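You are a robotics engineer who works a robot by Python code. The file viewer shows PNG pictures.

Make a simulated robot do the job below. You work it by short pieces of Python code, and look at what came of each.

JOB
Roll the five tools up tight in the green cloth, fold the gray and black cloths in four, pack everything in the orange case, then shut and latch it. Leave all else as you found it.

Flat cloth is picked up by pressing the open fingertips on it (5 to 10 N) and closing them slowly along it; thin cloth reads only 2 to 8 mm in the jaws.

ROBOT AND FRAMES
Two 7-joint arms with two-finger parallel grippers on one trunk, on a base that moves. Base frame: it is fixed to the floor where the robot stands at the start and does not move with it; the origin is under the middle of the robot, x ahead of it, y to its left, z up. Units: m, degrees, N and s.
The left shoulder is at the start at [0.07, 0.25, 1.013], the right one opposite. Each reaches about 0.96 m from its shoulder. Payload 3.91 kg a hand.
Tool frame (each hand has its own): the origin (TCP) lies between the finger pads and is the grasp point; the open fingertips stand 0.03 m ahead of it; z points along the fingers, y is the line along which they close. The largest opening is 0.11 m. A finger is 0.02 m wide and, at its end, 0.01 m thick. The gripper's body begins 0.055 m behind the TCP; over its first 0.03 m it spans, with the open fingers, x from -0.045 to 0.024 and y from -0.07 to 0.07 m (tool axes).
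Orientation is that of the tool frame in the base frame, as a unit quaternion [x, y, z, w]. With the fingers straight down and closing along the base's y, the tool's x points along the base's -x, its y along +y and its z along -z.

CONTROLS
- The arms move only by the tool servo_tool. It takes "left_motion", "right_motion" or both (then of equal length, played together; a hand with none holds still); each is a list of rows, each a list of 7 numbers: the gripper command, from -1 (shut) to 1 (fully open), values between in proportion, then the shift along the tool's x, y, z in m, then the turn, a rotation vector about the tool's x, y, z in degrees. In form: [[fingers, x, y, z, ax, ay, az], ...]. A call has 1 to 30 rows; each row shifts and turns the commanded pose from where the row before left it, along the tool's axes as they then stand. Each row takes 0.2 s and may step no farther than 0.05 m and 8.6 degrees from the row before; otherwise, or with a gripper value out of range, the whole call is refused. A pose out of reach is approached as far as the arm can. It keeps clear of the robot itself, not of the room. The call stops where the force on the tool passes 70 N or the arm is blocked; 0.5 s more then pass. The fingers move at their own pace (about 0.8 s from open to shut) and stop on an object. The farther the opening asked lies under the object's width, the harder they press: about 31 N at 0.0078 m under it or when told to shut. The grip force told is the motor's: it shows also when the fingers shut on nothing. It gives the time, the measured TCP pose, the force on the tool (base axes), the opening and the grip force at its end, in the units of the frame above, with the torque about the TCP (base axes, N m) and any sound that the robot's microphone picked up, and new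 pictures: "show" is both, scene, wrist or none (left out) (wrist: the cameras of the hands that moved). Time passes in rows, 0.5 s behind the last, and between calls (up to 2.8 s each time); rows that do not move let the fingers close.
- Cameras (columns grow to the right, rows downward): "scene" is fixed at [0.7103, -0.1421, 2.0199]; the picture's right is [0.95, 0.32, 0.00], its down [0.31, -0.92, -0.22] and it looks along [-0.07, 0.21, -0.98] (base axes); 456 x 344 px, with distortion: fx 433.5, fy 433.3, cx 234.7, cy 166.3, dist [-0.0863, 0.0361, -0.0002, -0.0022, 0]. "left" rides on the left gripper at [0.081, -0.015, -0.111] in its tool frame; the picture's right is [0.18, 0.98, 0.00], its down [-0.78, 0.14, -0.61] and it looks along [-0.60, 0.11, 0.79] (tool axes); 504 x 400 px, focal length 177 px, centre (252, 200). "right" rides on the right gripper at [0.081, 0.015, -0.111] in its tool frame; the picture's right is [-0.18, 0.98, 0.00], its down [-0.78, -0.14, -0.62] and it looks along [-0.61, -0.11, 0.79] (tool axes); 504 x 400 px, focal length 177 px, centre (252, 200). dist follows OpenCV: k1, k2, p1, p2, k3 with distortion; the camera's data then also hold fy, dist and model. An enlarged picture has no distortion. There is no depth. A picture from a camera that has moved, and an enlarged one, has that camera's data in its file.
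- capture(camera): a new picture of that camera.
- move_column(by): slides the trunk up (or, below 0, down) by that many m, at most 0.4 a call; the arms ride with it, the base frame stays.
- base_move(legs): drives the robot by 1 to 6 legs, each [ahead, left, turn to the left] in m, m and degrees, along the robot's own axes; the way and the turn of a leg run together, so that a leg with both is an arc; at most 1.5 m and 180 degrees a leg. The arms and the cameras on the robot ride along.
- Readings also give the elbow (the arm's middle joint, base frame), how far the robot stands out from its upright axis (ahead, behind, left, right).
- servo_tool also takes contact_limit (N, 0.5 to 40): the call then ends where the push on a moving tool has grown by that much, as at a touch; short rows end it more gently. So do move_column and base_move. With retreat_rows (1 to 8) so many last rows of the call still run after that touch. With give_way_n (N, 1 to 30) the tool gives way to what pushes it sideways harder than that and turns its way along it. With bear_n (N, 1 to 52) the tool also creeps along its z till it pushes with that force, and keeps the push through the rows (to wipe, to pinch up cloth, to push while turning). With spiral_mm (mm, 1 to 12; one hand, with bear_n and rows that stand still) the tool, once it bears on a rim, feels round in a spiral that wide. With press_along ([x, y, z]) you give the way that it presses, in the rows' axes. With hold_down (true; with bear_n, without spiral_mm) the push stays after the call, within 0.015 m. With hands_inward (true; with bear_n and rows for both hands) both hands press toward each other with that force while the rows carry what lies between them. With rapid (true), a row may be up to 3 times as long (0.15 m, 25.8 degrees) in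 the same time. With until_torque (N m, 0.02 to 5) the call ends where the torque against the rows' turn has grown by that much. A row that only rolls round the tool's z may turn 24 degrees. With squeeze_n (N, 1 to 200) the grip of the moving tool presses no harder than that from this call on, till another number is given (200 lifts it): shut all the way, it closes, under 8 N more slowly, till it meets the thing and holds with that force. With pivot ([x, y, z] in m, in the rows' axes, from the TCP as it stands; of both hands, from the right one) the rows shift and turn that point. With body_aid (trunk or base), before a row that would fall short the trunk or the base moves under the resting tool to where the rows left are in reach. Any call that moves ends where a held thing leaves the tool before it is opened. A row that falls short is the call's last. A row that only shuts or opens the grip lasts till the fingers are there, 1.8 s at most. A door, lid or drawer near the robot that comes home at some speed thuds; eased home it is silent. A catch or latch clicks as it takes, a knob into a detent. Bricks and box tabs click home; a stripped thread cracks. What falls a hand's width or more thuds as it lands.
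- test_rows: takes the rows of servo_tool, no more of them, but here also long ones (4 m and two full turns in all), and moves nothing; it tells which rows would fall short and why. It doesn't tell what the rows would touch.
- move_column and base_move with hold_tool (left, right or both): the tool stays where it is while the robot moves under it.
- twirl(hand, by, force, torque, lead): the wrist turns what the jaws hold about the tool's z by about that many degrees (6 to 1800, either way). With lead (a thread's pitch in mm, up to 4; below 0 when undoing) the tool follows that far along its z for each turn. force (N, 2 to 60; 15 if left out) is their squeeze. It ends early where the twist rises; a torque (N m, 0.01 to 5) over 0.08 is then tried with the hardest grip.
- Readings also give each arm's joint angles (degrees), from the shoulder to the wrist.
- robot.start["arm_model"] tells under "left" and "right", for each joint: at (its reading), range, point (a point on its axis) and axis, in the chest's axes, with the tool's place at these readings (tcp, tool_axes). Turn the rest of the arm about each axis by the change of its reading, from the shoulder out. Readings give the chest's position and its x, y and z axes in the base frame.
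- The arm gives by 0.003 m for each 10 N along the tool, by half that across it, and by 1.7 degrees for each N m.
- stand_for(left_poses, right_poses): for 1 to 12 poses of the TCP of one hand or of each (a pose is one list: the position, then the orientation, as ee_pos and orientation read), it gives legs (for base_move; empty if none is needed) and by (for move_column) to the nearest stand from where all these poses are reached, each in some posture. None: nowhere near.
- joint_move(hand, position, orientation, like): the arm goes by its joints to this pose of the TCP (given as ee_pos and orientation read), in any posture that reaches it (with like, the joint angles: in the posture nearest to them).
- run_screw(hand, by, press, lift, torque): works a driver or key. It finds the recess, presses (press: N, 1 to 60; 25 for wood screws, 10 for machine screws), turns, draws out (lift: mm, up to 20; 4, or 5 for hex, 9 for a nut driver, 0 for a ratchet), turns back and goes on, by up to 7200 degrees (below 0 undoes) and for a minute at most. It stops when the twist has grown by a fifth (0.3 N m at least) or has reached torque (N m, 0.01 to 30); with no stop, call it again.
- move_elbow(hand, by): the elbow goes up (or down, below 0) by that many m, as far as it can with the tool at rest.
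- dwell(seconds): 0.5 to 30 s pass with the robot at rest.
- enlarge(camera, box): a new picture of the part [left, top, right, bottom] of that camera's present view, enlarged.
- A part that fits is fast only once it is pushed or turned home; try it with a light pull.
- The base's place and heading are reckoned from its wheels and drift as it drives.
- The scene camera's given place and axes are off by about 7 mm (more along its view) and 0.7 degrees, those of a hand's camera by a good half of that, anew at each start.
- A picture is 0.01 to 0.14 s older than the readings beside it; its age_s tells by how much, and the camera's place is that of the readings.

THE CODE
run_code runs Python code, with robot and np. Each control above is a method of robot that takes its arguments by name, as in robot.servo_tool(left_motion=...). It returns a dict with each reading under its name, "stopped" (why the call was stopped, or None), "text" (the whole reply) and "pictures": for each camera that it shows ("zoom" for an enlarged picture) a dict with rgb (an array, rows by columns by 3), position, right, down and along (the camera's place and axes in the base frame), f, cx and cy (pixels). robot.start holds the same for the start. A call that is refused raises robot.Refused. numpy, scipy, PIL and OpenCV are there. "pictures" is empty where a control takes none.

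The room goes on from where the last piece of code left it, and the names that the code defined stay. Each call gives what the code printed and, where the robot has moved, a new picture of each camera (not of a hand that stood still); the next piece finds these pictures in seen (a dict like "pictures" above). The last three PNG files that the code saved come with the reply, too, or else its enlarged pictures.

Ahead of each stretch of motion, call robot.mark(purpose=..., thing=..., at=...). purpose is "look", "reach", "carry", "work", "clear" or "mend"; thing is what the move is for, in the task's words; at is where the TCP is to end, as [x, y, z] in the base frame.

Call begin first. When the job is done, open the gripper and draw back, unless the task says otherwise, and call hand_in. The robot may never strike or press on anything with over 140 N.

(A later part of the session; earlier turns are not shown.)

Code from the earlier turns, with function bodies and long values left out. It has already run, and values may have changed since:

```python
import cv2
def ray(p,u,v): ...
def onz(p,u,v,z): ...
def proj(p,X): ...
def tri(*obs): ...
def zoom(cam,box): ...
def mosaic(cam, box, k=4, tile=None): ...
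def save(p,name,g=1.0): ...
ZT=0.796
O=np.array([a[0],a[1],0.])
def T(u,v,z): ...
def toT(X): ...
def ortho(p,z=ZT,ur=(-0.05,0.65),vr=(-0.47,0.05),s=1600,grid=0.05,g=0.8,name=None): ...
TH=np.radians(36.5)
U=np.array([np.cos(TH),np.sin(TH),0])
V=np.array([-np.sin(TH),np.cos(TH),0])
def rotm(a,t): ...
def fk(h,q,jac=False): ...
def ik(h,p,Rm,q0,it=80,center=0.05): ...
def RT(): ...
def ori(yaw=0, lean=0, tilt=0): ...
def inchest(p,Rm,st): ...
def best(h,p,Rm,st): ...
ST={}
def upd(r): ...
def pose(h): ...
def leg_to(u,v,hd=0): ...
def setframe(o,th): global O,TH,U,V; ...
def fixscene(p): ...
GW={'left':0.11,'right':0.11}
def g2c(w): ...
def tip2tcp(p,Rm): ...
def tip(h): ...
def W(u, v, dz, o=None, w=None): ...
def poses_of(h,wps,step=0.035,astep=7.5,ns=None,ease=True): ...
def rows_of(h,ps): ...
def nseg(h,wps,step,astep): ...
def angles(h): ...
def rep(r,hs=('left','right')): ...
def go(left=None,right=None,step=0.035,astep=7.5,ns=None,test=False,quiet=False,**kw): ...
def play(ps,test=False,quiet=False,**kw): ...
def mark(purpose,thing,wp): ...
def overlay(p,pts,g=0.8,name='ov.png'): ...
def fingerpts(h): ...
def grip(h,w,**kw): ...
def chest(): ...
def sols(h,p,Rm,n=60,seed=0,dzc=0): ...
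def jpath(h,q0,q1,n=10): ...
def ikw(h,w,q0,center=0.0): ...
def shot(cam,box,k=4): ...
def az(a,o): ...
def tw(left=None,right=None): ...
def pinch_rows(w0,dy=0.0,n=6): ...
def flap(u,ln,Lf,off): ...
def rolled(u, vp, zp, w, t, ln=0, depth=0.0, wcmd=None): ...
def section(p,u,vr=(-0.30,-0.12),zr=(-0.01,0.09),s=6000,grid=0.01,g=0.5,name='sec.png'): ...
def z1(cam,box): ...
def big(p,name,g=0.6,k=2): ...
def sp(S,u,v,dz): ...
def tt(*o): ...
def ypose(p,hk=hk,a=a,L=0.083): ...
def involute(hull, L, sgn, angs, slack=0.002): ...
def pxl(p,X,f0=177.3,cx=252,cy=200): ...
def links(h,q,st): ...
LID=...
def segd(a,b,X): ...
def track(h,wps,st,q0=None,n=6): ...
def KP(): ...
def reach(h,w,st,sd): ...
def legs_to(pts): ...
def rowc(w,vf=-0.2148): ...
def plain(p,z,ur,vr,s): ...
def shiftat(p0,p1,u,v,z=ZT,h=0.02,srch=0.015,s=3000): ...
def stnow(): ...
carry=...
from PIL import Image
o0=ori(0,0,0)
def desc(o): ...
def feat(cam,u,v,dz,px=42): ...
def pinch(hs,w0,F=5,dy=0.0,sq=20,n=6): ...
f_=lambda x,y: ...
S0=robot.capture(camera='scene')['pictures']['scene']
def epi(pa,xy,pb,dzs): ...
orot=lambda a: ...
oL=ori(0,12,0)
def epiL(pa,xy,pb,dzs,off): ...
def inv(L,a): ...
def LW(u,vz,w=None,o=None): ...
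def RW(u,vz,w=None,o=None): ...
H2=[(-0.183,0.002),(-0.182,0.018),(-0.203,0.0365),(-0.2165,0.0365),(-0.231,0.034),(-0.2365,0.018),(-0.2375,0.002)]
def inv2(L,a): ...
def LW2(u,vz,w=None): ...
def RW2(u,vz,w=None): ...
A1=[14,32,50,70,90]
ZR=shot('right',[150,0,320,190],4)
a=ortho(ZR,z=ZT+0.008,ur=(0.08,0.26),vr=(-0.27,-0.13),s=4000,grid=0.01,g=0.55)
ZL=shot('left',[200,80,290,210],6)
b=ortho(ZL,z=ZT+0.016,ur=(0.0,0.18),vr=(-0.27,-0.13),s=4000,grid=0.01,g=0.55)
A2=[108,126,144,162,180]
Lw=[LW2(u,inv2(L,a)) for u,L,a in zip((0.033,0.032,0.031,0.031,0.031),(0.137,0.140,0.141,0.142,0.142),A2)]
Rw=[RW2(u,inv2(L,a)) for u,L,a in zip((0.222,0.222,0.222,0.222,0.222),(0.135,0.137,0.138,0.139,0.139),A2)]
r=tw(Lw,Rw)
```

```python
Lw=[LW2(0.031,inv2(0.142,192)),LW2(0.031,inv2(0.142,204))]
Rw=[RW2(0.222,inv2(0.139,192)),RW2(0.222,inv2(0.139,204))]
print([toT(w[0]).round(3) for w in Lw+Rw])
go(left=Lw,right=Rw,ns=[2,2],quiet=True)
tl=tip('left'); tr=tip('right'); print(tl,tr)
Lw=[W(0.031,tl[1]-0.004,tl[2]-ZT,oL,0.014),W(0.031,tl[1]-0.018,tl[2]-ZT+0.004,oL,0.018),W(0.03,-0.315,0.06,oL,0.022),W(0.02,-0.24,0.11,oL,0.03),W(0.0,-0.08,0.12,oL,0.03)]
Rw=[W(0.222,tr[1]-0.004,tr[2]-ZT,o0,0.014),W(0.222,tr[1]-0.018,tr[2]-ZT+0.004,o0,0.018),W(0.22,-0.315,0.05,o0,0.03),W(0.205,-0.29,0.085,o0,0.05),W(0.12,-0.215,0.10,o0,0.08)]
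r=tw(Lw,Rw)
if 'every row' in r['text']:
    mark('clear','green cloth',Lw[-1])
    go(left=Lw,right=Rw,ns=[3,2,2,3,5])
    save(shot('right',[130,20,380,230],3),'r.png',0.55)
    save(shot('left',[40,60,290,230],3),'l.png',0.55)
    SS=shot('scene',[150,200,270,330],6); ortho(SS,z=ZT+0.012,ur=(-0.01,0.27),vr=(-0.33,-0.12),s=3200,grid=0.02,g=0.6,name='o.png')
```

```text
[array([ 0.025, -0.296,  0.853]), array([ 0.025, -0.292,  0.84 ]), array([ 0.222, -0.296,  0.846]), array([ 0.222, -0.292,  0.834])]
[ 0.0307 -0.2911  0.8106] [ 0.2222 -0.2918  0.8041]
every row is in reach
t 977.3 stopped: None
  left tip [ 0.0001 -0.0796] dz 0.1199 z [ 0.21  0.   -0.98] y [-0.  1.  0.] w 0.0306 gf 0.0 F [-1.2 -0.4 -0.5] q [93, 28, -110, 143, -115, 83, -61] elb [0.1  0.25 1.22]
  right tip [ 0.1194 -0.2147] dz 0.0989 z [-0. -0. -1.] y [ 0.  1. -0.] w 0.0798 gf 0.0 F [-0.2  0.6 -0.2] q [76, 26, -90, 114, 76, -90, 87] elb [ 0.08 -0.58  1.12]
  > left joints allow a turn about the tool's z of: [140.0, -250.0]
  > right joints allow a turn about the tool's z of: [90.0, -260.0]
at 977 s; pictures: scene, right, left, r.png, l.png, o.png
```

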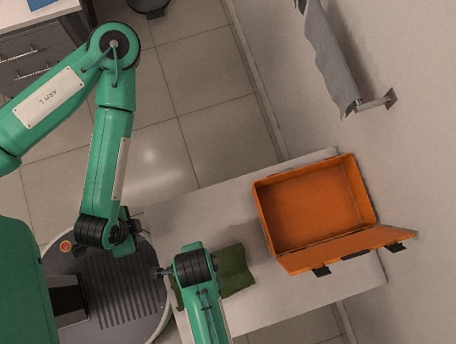

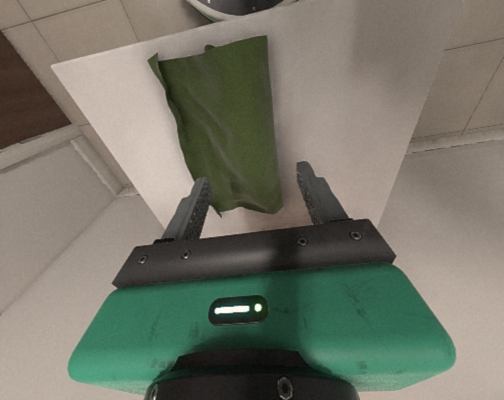

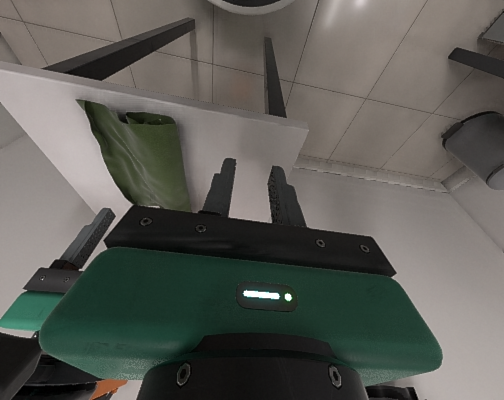

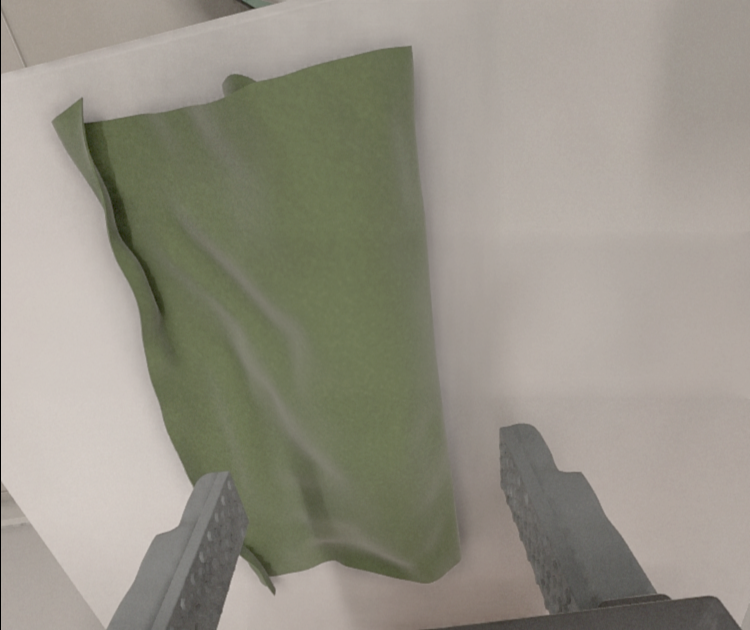

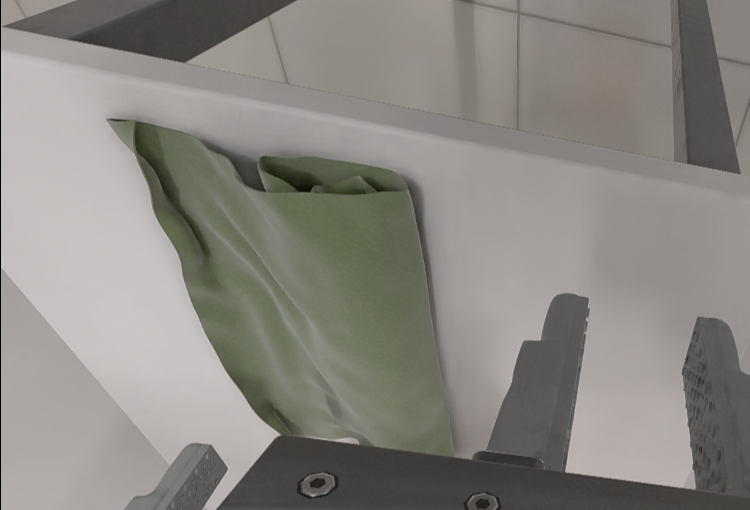

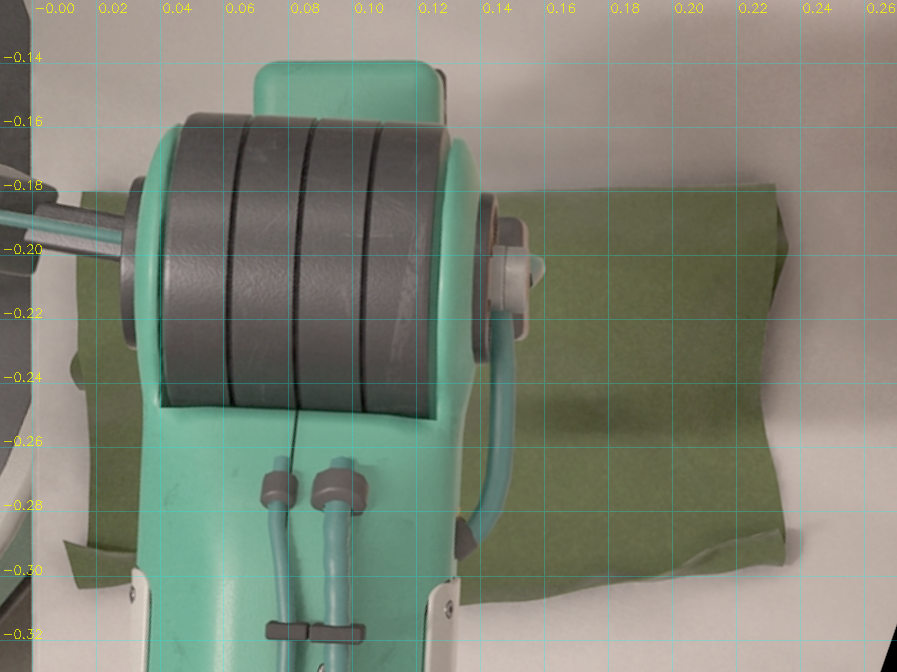

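```python
print(O,np.degrees(TH),stnow())
print([ (toT(w[0]+0.03*w[1][:,2])-[0,0,ZT]).round(3).tolist() for w in carry])
st1=(-0.236,0.239,-11,stnow()[3])
print(legs_to([(-0.335,0.04,-3),(-0.236,0.239,-11)]))
FA=[('right',0.02,-0.295,0.005),('right',0.225,-0.185,0.015),('right',0.0,-0.41,0.0),('right',0.30,-0.06,0.0)]
F0=[feat(*f) for f in FA]
Image.fromarray(np.hstack([cv2.resize(f['rgb'],(336,266)) for f in F0])).save('o.png')
print(LID)
```

```text
[ 0.41664056 -0.07085586  0.        ] 35.6 (np.float64(-0.3375), np.float64(-0.1664), np.float64(-1.3999999999999986), np.float64(1.212))
[[0.17, -0.19, 0.05], [0.166, -0.157, 0.135], [0.19, -0.127, 0.185], [0.3, -0.114, 0.192], [0.425, -0.11, 0.186], [0.444, -0.109, 0.15], [0.444, -0.109, 0.08], [0.444, -0.147, 0.042], [0.444, -0.177, 0.018]]
[[9.632297927282088e-05, 0.20639634616865576, -1.6000000000000023], [0.07407022322802645, 0.2097520920330981, -8.000000000000002]]
[[ 0.3        -0.25        0.911     ]
 [ 0.3        -0.25528571  0.93957143]
 [ 0.3        -0.26057143  0.96814286]
 [ 0.3        -0.26585714  0.99671429]
 [ 0.3        -0.27114286  1.02528571]
 [ 0.3        -0.27642857  1.05385714]
 [ 0.3        -0.28171429  1.08242857]
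 [ 0.3        -0.287       1.111     ]
 [ 0.32590909 -0.25        0.911     ]
 [ 0.32590909 -0.25528571  0.93957143]
 [ 0.32590909 -0.26057143  0.96814286]
 [ 0.32590909 -0.26585714  0.99671429]
 [ 0.32590909 -0.27114286  1.02528571]
 [ 0.32590909 -0.27642857  1.05385714]
 [ 0.32590909 -0.28171429  1.08242857]
 [ 0.32590909 -0.287       1.111     ]
 [ 0.35181818 -0.25        0.911     ]
 [ 0.35181818 -0.25528571  0.93957143]
 [ 0.35181818 -0.26057143  0.96814286]
 [ 0.35181818 -0.26585714  0.99671429]
 [ 0.35181818 -0.27114286  1.02528571]
 [ 0.35181818 -0.27642857  1.05385714]
 [ 0.35181818 -0.28171429  1.08242857]
 [ 0.35181818 -0.287       1.111     ]
 [ 0.37772727 -0.25        0.911     ]
 [ 0.37772727 -0.25528571  0.93957143]
 [ 0.37772727 -0.26057143  0.96814286]
 [ 0.37772727 -0.26585714  0.99671429]
 [ 0.37772727 -0.27114286  1.02528571]
 [ 0.37772727 -0.27642857  1.05385714]
 [ 0.37772727 -0.28171429  1.08242857]
 [ 0.37772727 -0.287       1.111     ]
 [ 0.40363636 -0.25        0.911     ]
 [ 0.40363636 -0.25528571  0.93957143]
 [ 0.40363636 -0.26057143  0.96814286]
 [ 0.40363636 -0.26585714  0.99671429]
 [ 0.40363636 -0.27114286  1.02528571]
 [ 0.40363636 -0.27642857  1.05385714]
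 [ 0.40363636 -0.28171429  1.08242857]
 [ 0.40363636 -0.287       1.111     ]
 [ 0.42954545 -0.25        0.911     ]
 [ 0.42954545 -0.25528571  0.93957143]
 [ 0.42954545 -0.26057143  0.96814286]
 [ 0.42954545 -0.26585714  0.99671429]
 [ 0.42954545 -0.27114286  1.02528571]
 [ 0.42954545 -0.27642857  1.05385714]
 [ 0.42954545 -0.28171429  1.08242857]
 [ 0.42954545 -0.287       1.111     ]
 [ 0.45545455 -0.25        0.911     ]
 [ 0.45545455 -0.25528571  0.93957143]
 [ 0.45545455 -0.26057143  0.96814286]
 [ 0.45545455 -0.26585714  0.99671429]
 [ 0.45545455 -0.27114286  1.02528571]
 [ 0.45545455 -0.27642857  1.05385714]
 [ 0.45545455 -0.28171429  1.08242857]
 [ 0.45545455 -0.287       1.111     ]
 [ 0.48136364 -0.25        0.911     ]
 [ 0.48136364 -0.25528571  0.93957143]
 [ 0.48136364 -0.26057143  0.96814286]
 [ 0.48136364 -0.26585714  0.99671429]
 [ 0.48136364 -0.27114286  1.02528571]
 [ 0.48136364 -0.27642857  1.05385714]
 [ 0.48136364 -0.28171429  1.08242857]
 [ 0.48136364 -0.287       1.111     ]
 [ 0.50727273 -0.25        0.911     ]
 [ 0.50727273 -0.25528571  0.93957143]
 [ 0.50727273 -0.26057143  0.96814286]
 [ 0.50727273 -0.26585714  0.99671429]
 [ 0.50727273 -0.27114286  1.02528571]
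 [ 0.50727273 -0.27642857  1.05385714]
 [ 0.50727273 -0.28171429  1.08242857]
 [ 0.50727273 -0.287       1.111     ]
 [ 0.53318182 -0.25        0.911     ]
 [ 0.53318182 -0.25528571  0.93957143]
 [ 0.53318182 -0.26057143  0.96814286]
 [ 0.53318182 -0.26585714  0.99671429]
 [ 0.53318182 -0.27114286  1.02528571]
 [ 0.53318182 -0.27642857  1.05385714]
 [ 0.53318182 -0.28171429  1.08242857]
 [ 0.53318182 -0.287       1.111     ]
 [ 0.55909091 -0.25        0.911     ]
 [ 0.55909091 -0.25528571  0.93957143]
 [ 0.55909091 -0.26057143  0.96814286]
 [ 0.55909091 -0.26585714  0.99671429]
 [ 0.55909091 -0.27114286  1.02528571]
 [ 0.55909091 -0.27642857  1.05385714]
 [ 0.55909091 -0.28171429  1.08242857]
 [ 0.55909091 -0.287       1.111     ]
 [ 0.585      -0.25        0.911     ]
 [ 0.585      -0.25528571  0.93957143]
 [ 0.585      -0.26057143  0.96814286]
 [ 0.585      -0.26585714  0.99671429]
 [ 0.585      -0.27114286  1.02528571]
 [ 0.585      -0.27642857  1.05385714]
 [ 0.585      -0.28171429  1.08242857]
 [ 0.585      -0.287       1.111     ]
 [ 0.35       -0.32        1.11      ]
 [ 0.39       -0.32        1.11      ]
 [ 0.5        -0.32        1.11      ]
 [ 0.54       -0.32        1.11      ]]
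at 977 s; pictures: o.png
```

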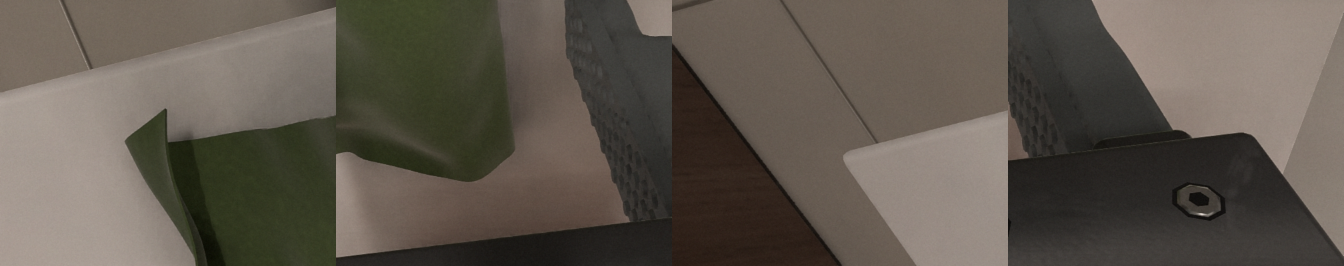

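```python
mark('reach','green cloth',W(0.105,-0.21,0.10,o0))
r=upd(robot.base_move(legs=legs_to([(-0.335,0.04,-3),(-0.236,0.239,-11)]),hold_tool='right')); rep(r); print(stnow())
F1=[feat(*f) for f in FA[:3]]
print(shiftat(F0[0],F1[0],0.02,-0.298,ZT+0.008,h=0.018),shiftat(F0[1],F1[1],0.228,-0.188,ZT+0.015,h=0.018),shiftat(F0[2],F1[2],0.004,-0.408,ZT,h=0.012))
```

```text
t 986.7 stopped: None
  left tip [0.1144 0.2713] dz 0.1207 z [ 0.2  -0.03 -0.98] y [ 0.15  0.99 -0.  ] w 0.0306 gf 0.0 F [-0.9 -0.1 -0.1] q [93, 28, -110, 143, -115, 82, -61] elb [0.26 0.58 1.22]
  right tip [ 0.127  -0.2098] dz 0.0984 z [-0. -0. -1.] y [-0.02  1.   -0.  ] w 0.0798 gf 0.0 F [ 0.1  0.7 -0.1] q [73, 77, -88, 124, 78, -80, 37] elb [-0.17 -0.42  1.18]
(np.float64(-0.233), np.float64(0.2362), np.float64(-9.900000000000002), np.float64(1.2121))
(np.float64(0.0057), np.float64(-0.0003), 0.964) (np.float64(0.0053), np.float64(0.0027), 0.993) (np.float64(0.0073), np.float64(-0.0003), 0.964)
at 987 s; pictures: scene, right, left, 2656_zoom.png, 2658_zoom.png, 2660_zoom.png
```

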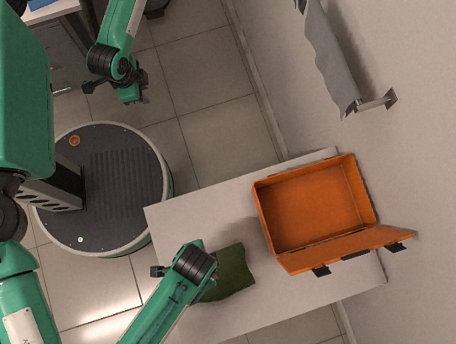

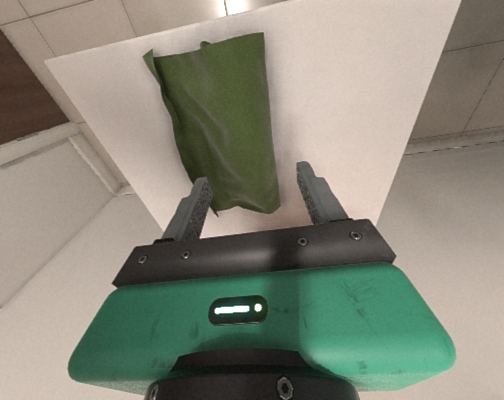

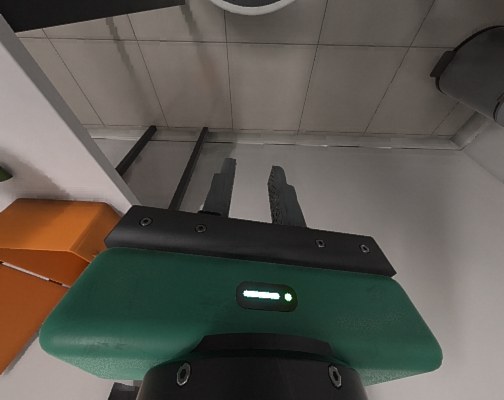

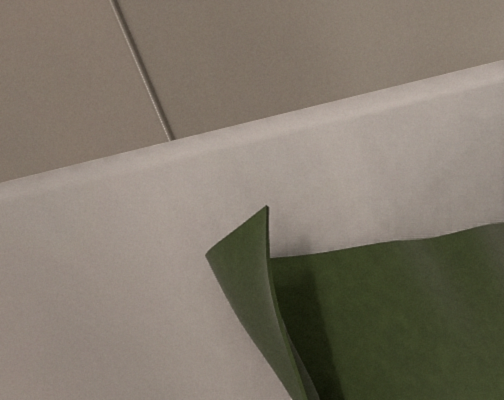

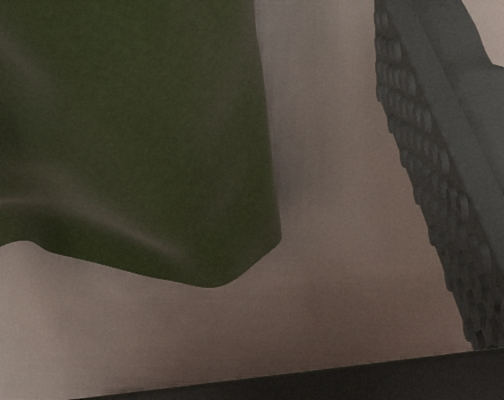

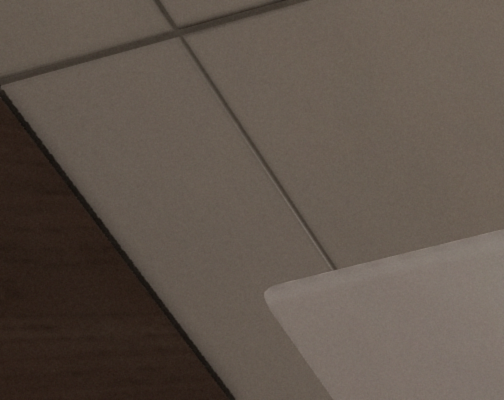

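```python
def rereg(pts,sh):
    global o0
    A=[];b=[]
    for (u,v),s in zip(pts,sh):
        A+=[[1,0,-v],[0,1,u]]; b+=[s[0],s[1]]
    x=np.linalg.lstsq(np.array(A,float),np.array(b,float),rcond=None)[0]
    setframe(O+x[0]*U+x[1]*V,np.degrees(TH+x[2])); o0=ori(0,0,0)
    print('rereg',x.round(4),'res',(np.array(A)@x-b).round(4))
rereg([(0.02,-0.298),(0.228,-0.188),(0.004,-0.408)],[(0.0057,-0.0003),(0.0053,0.0027),(0.0073,-0.0003)])
print(stnow(),tip('right'))
ZR=shot('right',[130,20,380,230],3)
ortho(ZR,z=ZT+0.01,ur=(-0.01,0.27),vr=(-0.33,-0.14),s=3400,grid=0.01,g=0.55,name='o.png')
SS=shot('scene',[230,130,430,300],4); ortho(SS,z=ZT+0.115,ur=(0.26,0.62),vr=(-0.34,0.0),s=2400,grid=0.02,g=0.7,name='o2.png')
ortho(SS,z=ZT+0.005,ur=(0.26,0.62),vr=(-0.34,0.0),s=2400,grid=0.02,g=0.7,name='o3.png');
```

```text
rereg [ 0.0026 -0.0003  0.0118] res [ 0.0004  0.0002 -0.0005 -0.0003  0.0001  0.0001]
(np.float64(-0.2328), np.float64(0.2393), np.float64(-10.573922071051552), np.float64(1.2121)) [ 0.1219 -0.211   0.8944]
at 987 s; pictures: o.png, o2.png, o3.png
```

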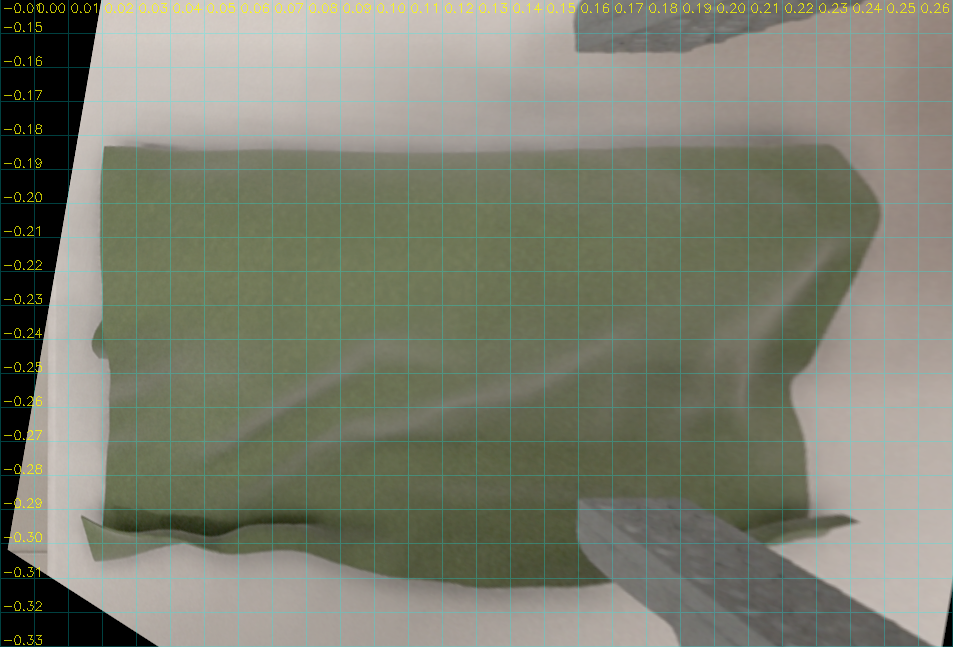

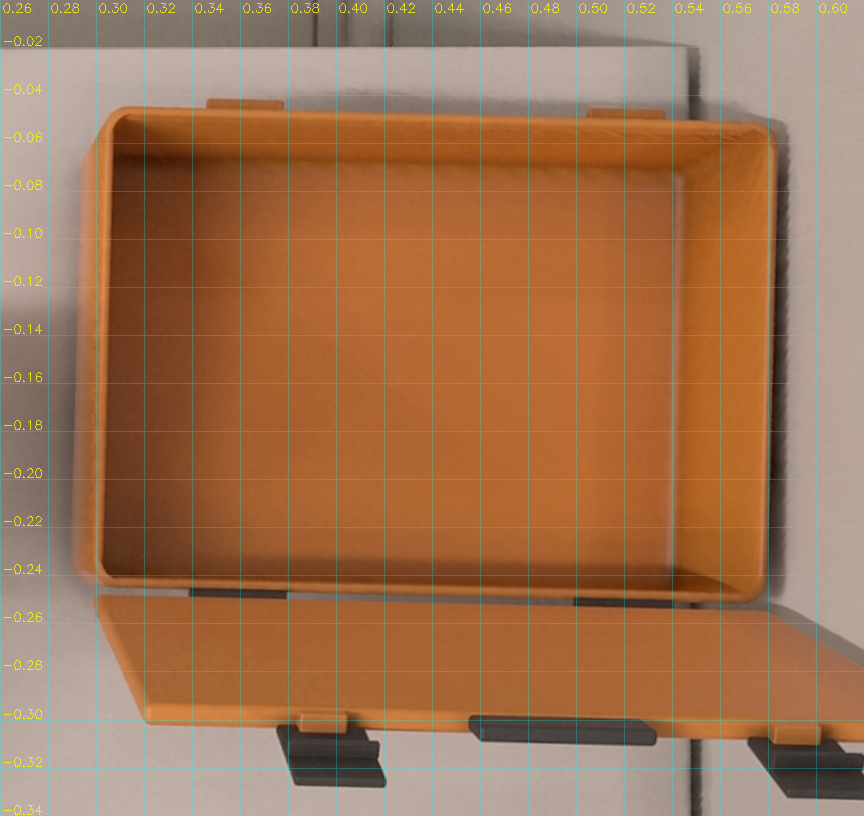

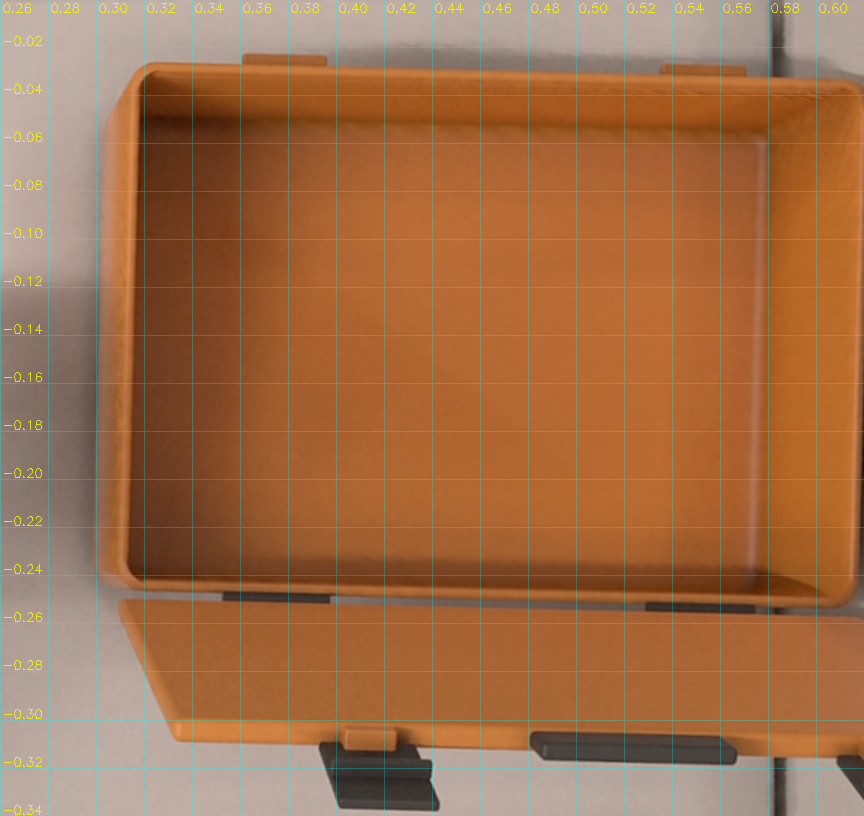

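```python
og=ori(-1.5,0,0)
ot=lambda t: ori(-1.5,0,t)
wg=W(0.112,-0.211,0.003,og,0.074)
carry=[W(0.114,-0.207,0.05,og),W(0.135,-0.17,0.14,og),W(0.175,-0.13,0.19,og),W(0.29,-0.113,0.196,og),W(0.405,-0.104,0.19,ot(2)),W(0.428,-0.10,0.15,ot(5)),W(0.428,-0.10,0.08,ot(10)),W(0.428,-0.104,0.052,ot(9)),W(0.428,-0.135,0.035,ot(3)),W(0.428,-0.165,0.025,ot(-3)),W(0.428,-0.181,0.017,ot(-6))]
wf=W(0.428,-0.182,0.009,ot(-6))
for o in track('right',[wg]+carry+[wf],stnow()): print(o)
r=tw(None,[wg]+carry+[wf])
def bodypts(w):
    p,Rm=w[0],w[1]
    return np.array([toT(p+Rm@np.array([x,y,z]))-[0,0,ZT] for x in(-0.045,0.024) for y in(-0.07,0.07) for z in(-0.055,)])
for w in carry[6:]+[wf]:
    b=bodypts(w); print(b[0].round(3),b[1].round(3))
```

```text
([50, 74, -77, 119, 67, -73, 39], np.float64(0.0), [-0.18, -0.41, 1.13], [0.11, -0.21, 1.02], np.float64(0.197))
([49, 75, -69, 123, 71, -80, 39], np.float64(0.0), [-0.19, -0.41, 1.14], [0.11, -0.21, 1.07], np.float64(0.199))
([63, 71, -70, 126, 80, -91, 45], np.float64(0.0), [-0.15, -0.41, 1.15], [0.14, -0.17, 1.16], np.float64(0.207))
([79, 63, -78, 123, 87, -95, 51], np.float64(0.0), [-0.08, -0.4, 1.18], [0.18, -0.13, 1.21], np.float64(0.22))
([85, 49, -84, 103, 88, -93, 45], np.float64(0.0), [0.01, -0.35, 1.19], [0.29, -0.11, 1.21], np.float64(0.169))
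([85, 35, -83, 78, 87, -92, 33], np.float64(0.0), [0.08, -0.29, 1.19], [0.4, -0.11, 1.21], np.float64(0.134))
([80, 32, -80, 71, 85, -90, 29], np.float64(0.0), [0.09, -0.27, 1.16], [0.43, -0.12, 1.17], np.float64(0.111))
([71, 31, -75, 68, 83, -85, 25], np.float64(0.0), [0.08, -0.27, 1.11], [0.43, -0.14, 1.09], np.float64(0.091))
([68, 31, -73, 66, 79, -84, 23], np.float64(0.0), [0.08, -0.26, 1.09], [0.43, -0.14, 1.07], np.float64(0.09))
([68, 31, -74, 64, 74, -84, 23], np.float64(0.0), [0.08, -0.26, 1.09], [0.43, -0.15, 1.05], np.float64(0.084))
([68, 31, -76, 63, 69, -85, 22], np.float64(0.0), [0.08, -0.26, 1.09], [0.43, -0.15, 1.04], np.float64(0.079))
([67, 31, -76, 62, 66, -85, 22], np.float64(0.0), [0.08, -0.26, 1.08], [0.43, -0.16, 1.03], np.float64(0.077))
([66, 30, -75, 62, 65, -85, 21], np.float64(0.0), [0.08, -0.26, 1.08], [0.43, -0.16, 1.02], np.float64(0.075))
every row is in reach
[ 0.471 -0.185  0.151] [ 0.475 -0.047  0.176]
[ 0.471 -0.188  0.125] [ 0.475 -0.049  0.147]
[ 0.471 -0.21   0.116] [ 0.475 -0.071  0.123]
[ 0.471 -0.232  0.114] [ 0.475 -0.092  0.106]
[ 0.471 -0.243  0.109] [ 0.475 -0.104  0.094]
[ 0.471 -0.244  0.101] [ 0.475 -0.105  0.086]
at 987 s; pictures: scene
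```

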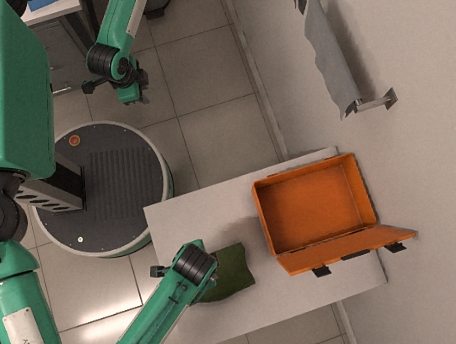

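```python
wg=W(0.112,-0.2115,0.002,og,0.072)
mark('reach','roll of tools',wg)
go(right=[W(0.113,-0.2115,0.045,og,0.074),W(0.112,-0.2115,0.011,og,0.072)],ns=[3,3],quiet=True)
go(right=[wg],ns=[3],contact_limit=2.5)
save(z1('right',[140,40,370,225]),'r.png',0.55)
save(z1('left',[0,130,84,197]),'l.png',0.55)
```

```text
t 990.1 stopped: stopped in row 3 (right hand): the force on the tool changed by as much as was asked; the commanded pose now lies on the row's line, as far along as the tool got
  right tip [ 0.1131 -0.2119] dz 0.0022 z [ 0. -0. -1.] y [ 0.03  1.   -0.  ] w 0.0714 gf 0.5 F [-0.2  0.8  0.6] q [63, 74, -92, 120, 69, -70, 40] elb [-0.17 -0.41  1.16]
  > right joints allow a turn about the tool's z of: [130.0, -210.0]
  > stopped in row 3 (right hand): the force on the tool changed by as much as was asked; the commanded pose now lies on the row's line, as far along as the tool got
at 990 s; pictures: scene, right, r.png, l.png
```

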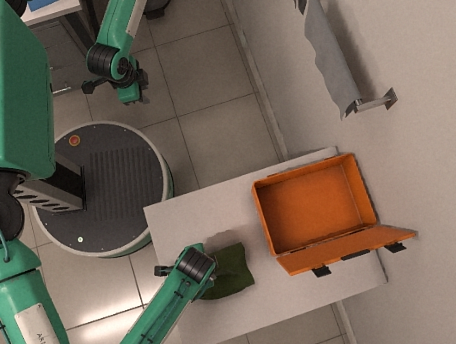

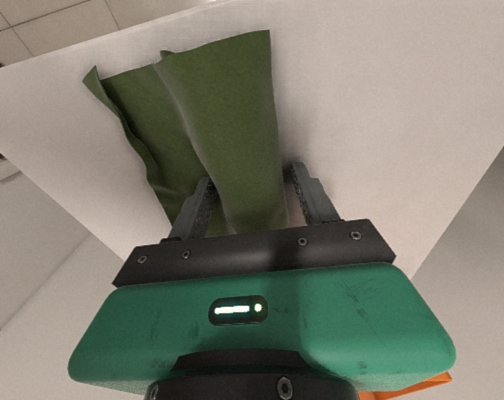

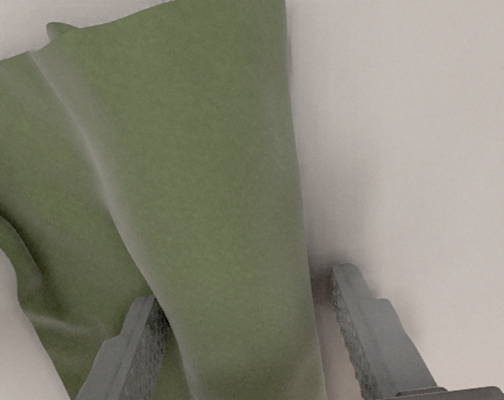

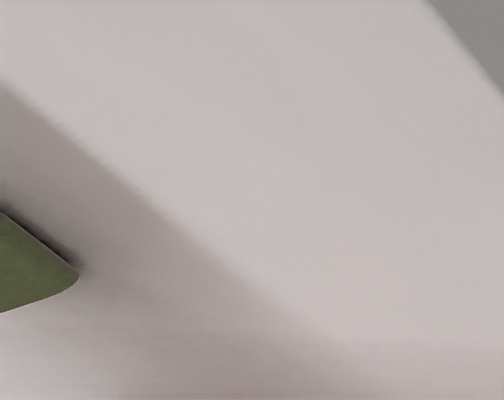

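```python
carry=[W(0.114,-0.207,0.05,og),W(0.135,-0.17,0.14,og),W(0.175,-0.13,0.19,og),W(0.29,-0.113,0.196,og),W(0.405,-0.104,0.19,ot(2)),W(0.428,-0.10,0.15,ot(5)),W(0.428,-0.10,0.08,ot(10)),W(0.428,-0.104,0.052,ot(9)),W(0.428,-0.134,0.035,ot(3)),W(0.428,-0.163,0.025,ot(-3)),W(0.428,-0.178,0.017,ot(-6))]
wf=W(0.428,-0.179,0.006,ot(-5))
r=upd(robot.servo_tool(right_motion=[[g2c(w),0,0,z,0,0,0] for w,z in ((0.066,-0.0005),(0.060,0),(0.055,0),(0.03,0),(0.03,0),(0.03,0))],squeeze_n=12)); GW['right']=0.03; rep(r,['right'])
w=ST['right_gripper_width']
if 0.046<w<0.058 and ST['right_finger_force']>8:
    mark('carry','roll of tools',wf)
    r=go(right=carry,ns=[2,3,2,3,3,2,2,2,2,2,2])
    if not r['stopped']:
        r=go(right=[wf],ns=[3],contact_limit=3.5)
        if tip('right')[2]-ZT<0.016:
            grip('right',0.063)
save(z1('right',[140,40,370,225]),'r.png',0.55)
```

```text
t 992.3 stopped: None
  right tip [ 0.1125 -0.2122] dz 0.0023 z [-0. -0. -1.] y [ 0.03  1.   -0.  ] w 0.0483 gf 10.3 F [0.1 6.2 0.4] q [63, 74, -92, 120, 69, -70, 40] elb [-0.17 -0.41  1.16]
  > right joints allow a turn about the tool's z of: [130.0, -210.0]
t 998.2 stopped: None
  right tip [ 0.4287 -0.1788] dz 0.0181 z [-0.   -0.1  -0.99] y [ 0.03  0.99 -0.1 ] w 0.0483 gf 11.1 F [-0.  -0.2 -1.6] q [74, 32, -87, 63, 74, -81, 24] elb [ 0.08 -0.27  1.11]
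  > right joints allow a turn about the tool's z of: [150.0, -190.0]
t 999.4 stopped: stopped in row 1 (right hand): the force on the tool changed by as much as was asked; the commanded pose now lies on the row's line, as far along as the tool got
  right tip [ 0.4288 -0.179 ] dz 0.0187 z [-0.   -0.1  -0.99] y [ 0.03  0.99 -0.1 ] w 0.0486 gf 12.6 F [-0.2  0.8 -1.9] q [74, 32, -87, 63, 74, -81, 24] elb [ 0.08 -0.27  1.11]
  > right joints allow a turn about the tool's z of: [150.0, -190.0]
  > stopped in row 1 (right hand): the force on the tool changed by as much as was asked; the commanded pose now lies on the row's line, as far along as the tool got
at 1001 s; pictures: scene, right, r.png
```

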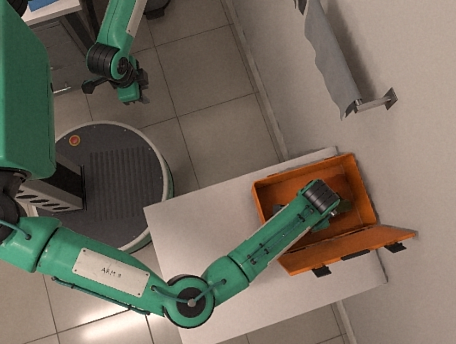

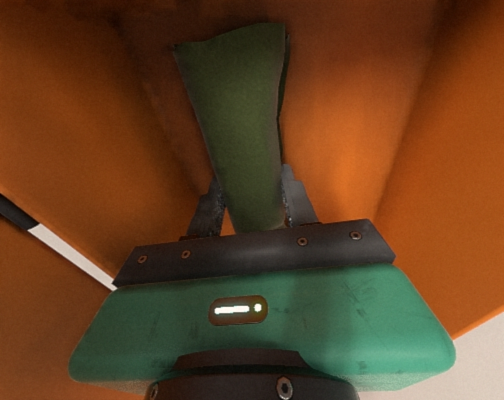

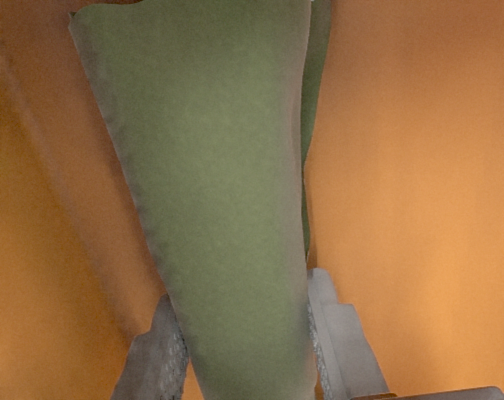

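```python
r=go(right=[W(0.428,-0.180,0.0105,ot(-4))],ns=[3])
print(ST['right_force'])
if ST['right_force'][2]<-0.7:
    r=go(right=[W(0.428,-0.180,0.005,ot(-3))],ns=[3],contact_limit=4)
save(z1('right',[140,10,370,225]),'r.png',0.55)
```

```text
t 1005.5 stopped: None
  right tip [ 0.4286 -0.1792] dz 0.0137 z [ 0.   -0.07 -1.  ] y [ 0.02  1.   -0.07] w 0.0474 gf 11.2 F [ 0.4 -0.5  4.2] q [73, 32, -86, 63, 76, -80, 23] elb [ 0.08 -0.27  1.11]
  > right joints allow a turn about the tool's z of: [150.0, -190.0]
[0.6, -0.2, 4.2]
at 1007 s; pictures: scene, right, r.png
```

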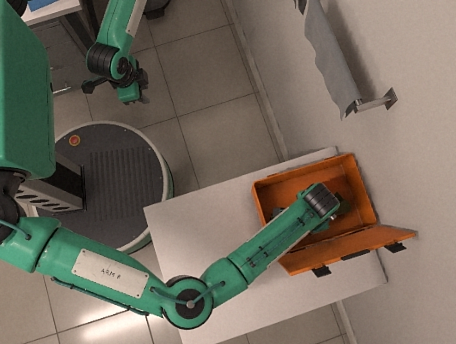

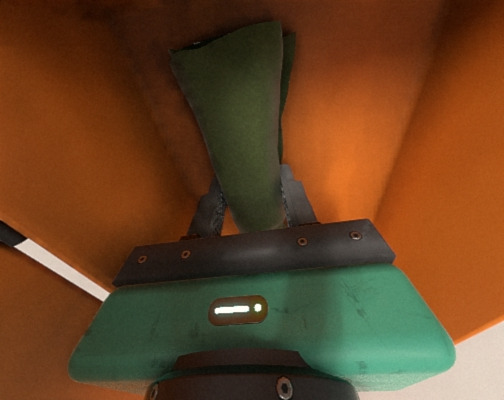

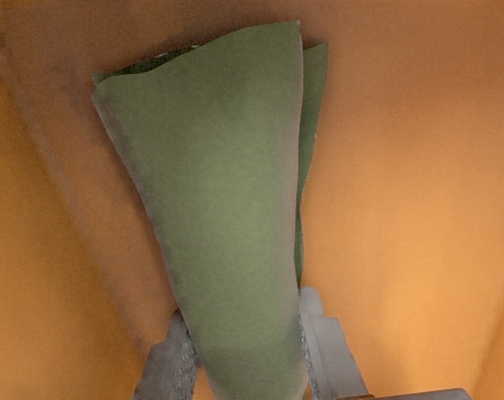

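```python
Rw=[W(0.4286,-0.179,0.0145,ot(-4),0.062),W(0.4286,-0.1785,0.03,ot(-3),0.064),W(0.428,-0.175,0.06,ot(-2),0.064),W(0.42,-0.15,0.13,ot(0),0.05)]
mark('clear','roll of tools',Rw[-1])
go(right=Rw,ns=[3,2,2,3])
ZR=shot('right',[130,40,380,230],3); save(ZR,'r.png',0.5)
ortho(ZR,z=ZT+0.02,ur=(0.30,0.60),vr=(-0.27,-0.08),s=3200,grid=0.01,g=0.5,name='o.png');
```

```text
t 1011.2 stopped: None
  right tip [ 0.4191 -0.1501] dz 0.1273 z [ 0.  0. -1.] y [0.03 1.   0.  ] w 0.0498 gf 0.0 F [ 0.   0.7 -0.3] q [80, 36, -82, 72, 82, -89, 27] elb [ 0.07 -0.29  1.16]
  > right joints allow a turn about the tool's z of: [140.0, -200.0]
at 1011 s; pictures: scene, right, r.png, o.png
```

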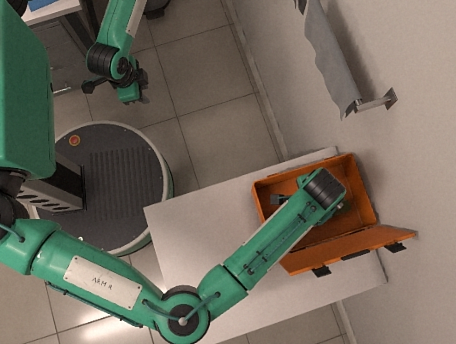

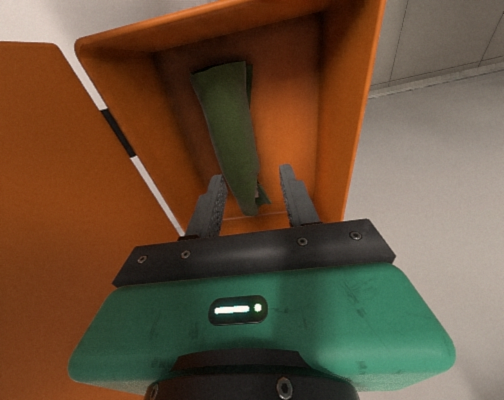

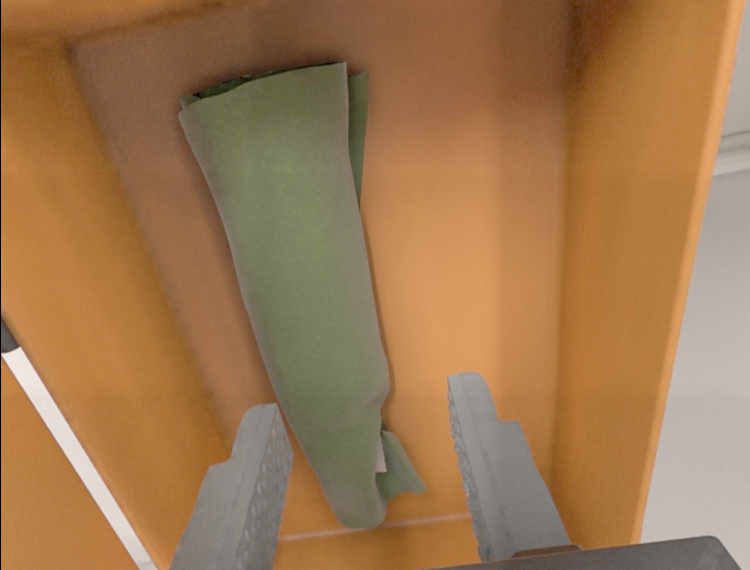

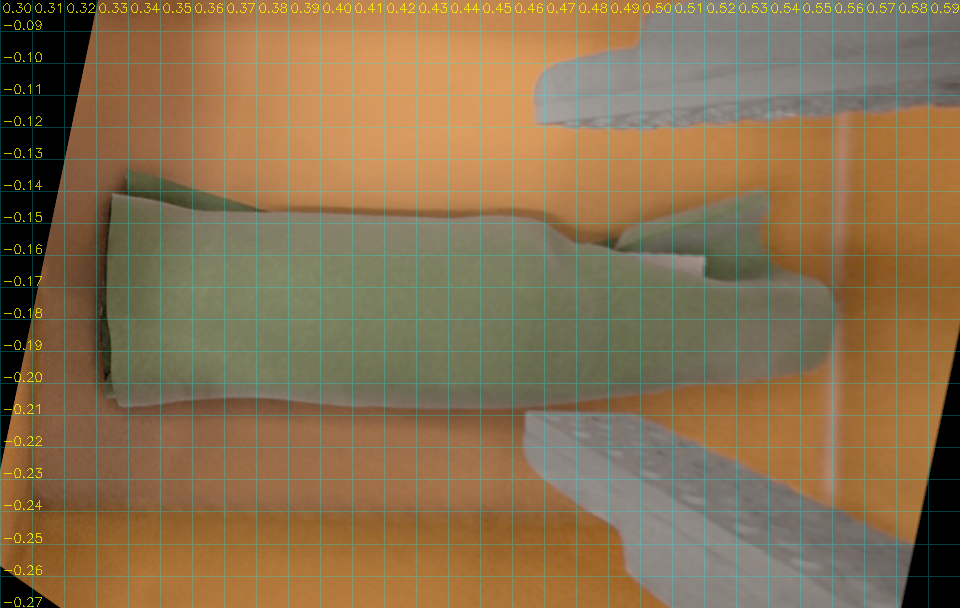

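```python
Zb=z1('right',[212,165,296,232]); save(Zb,'r.png',0.45)
Zb2=z1('right',[235,175,280,211]); save(Zb2,'r2.png',0.45)
ortho(Zb,z=ZT+0.016,ur=(0.44,0.59),vr=(-0.23,-0.12),s=6000,grid=0.01,g=0.45,name='o.png');
```

```text
at 1011 s; pictures: r.png, r2.png, o.png
```

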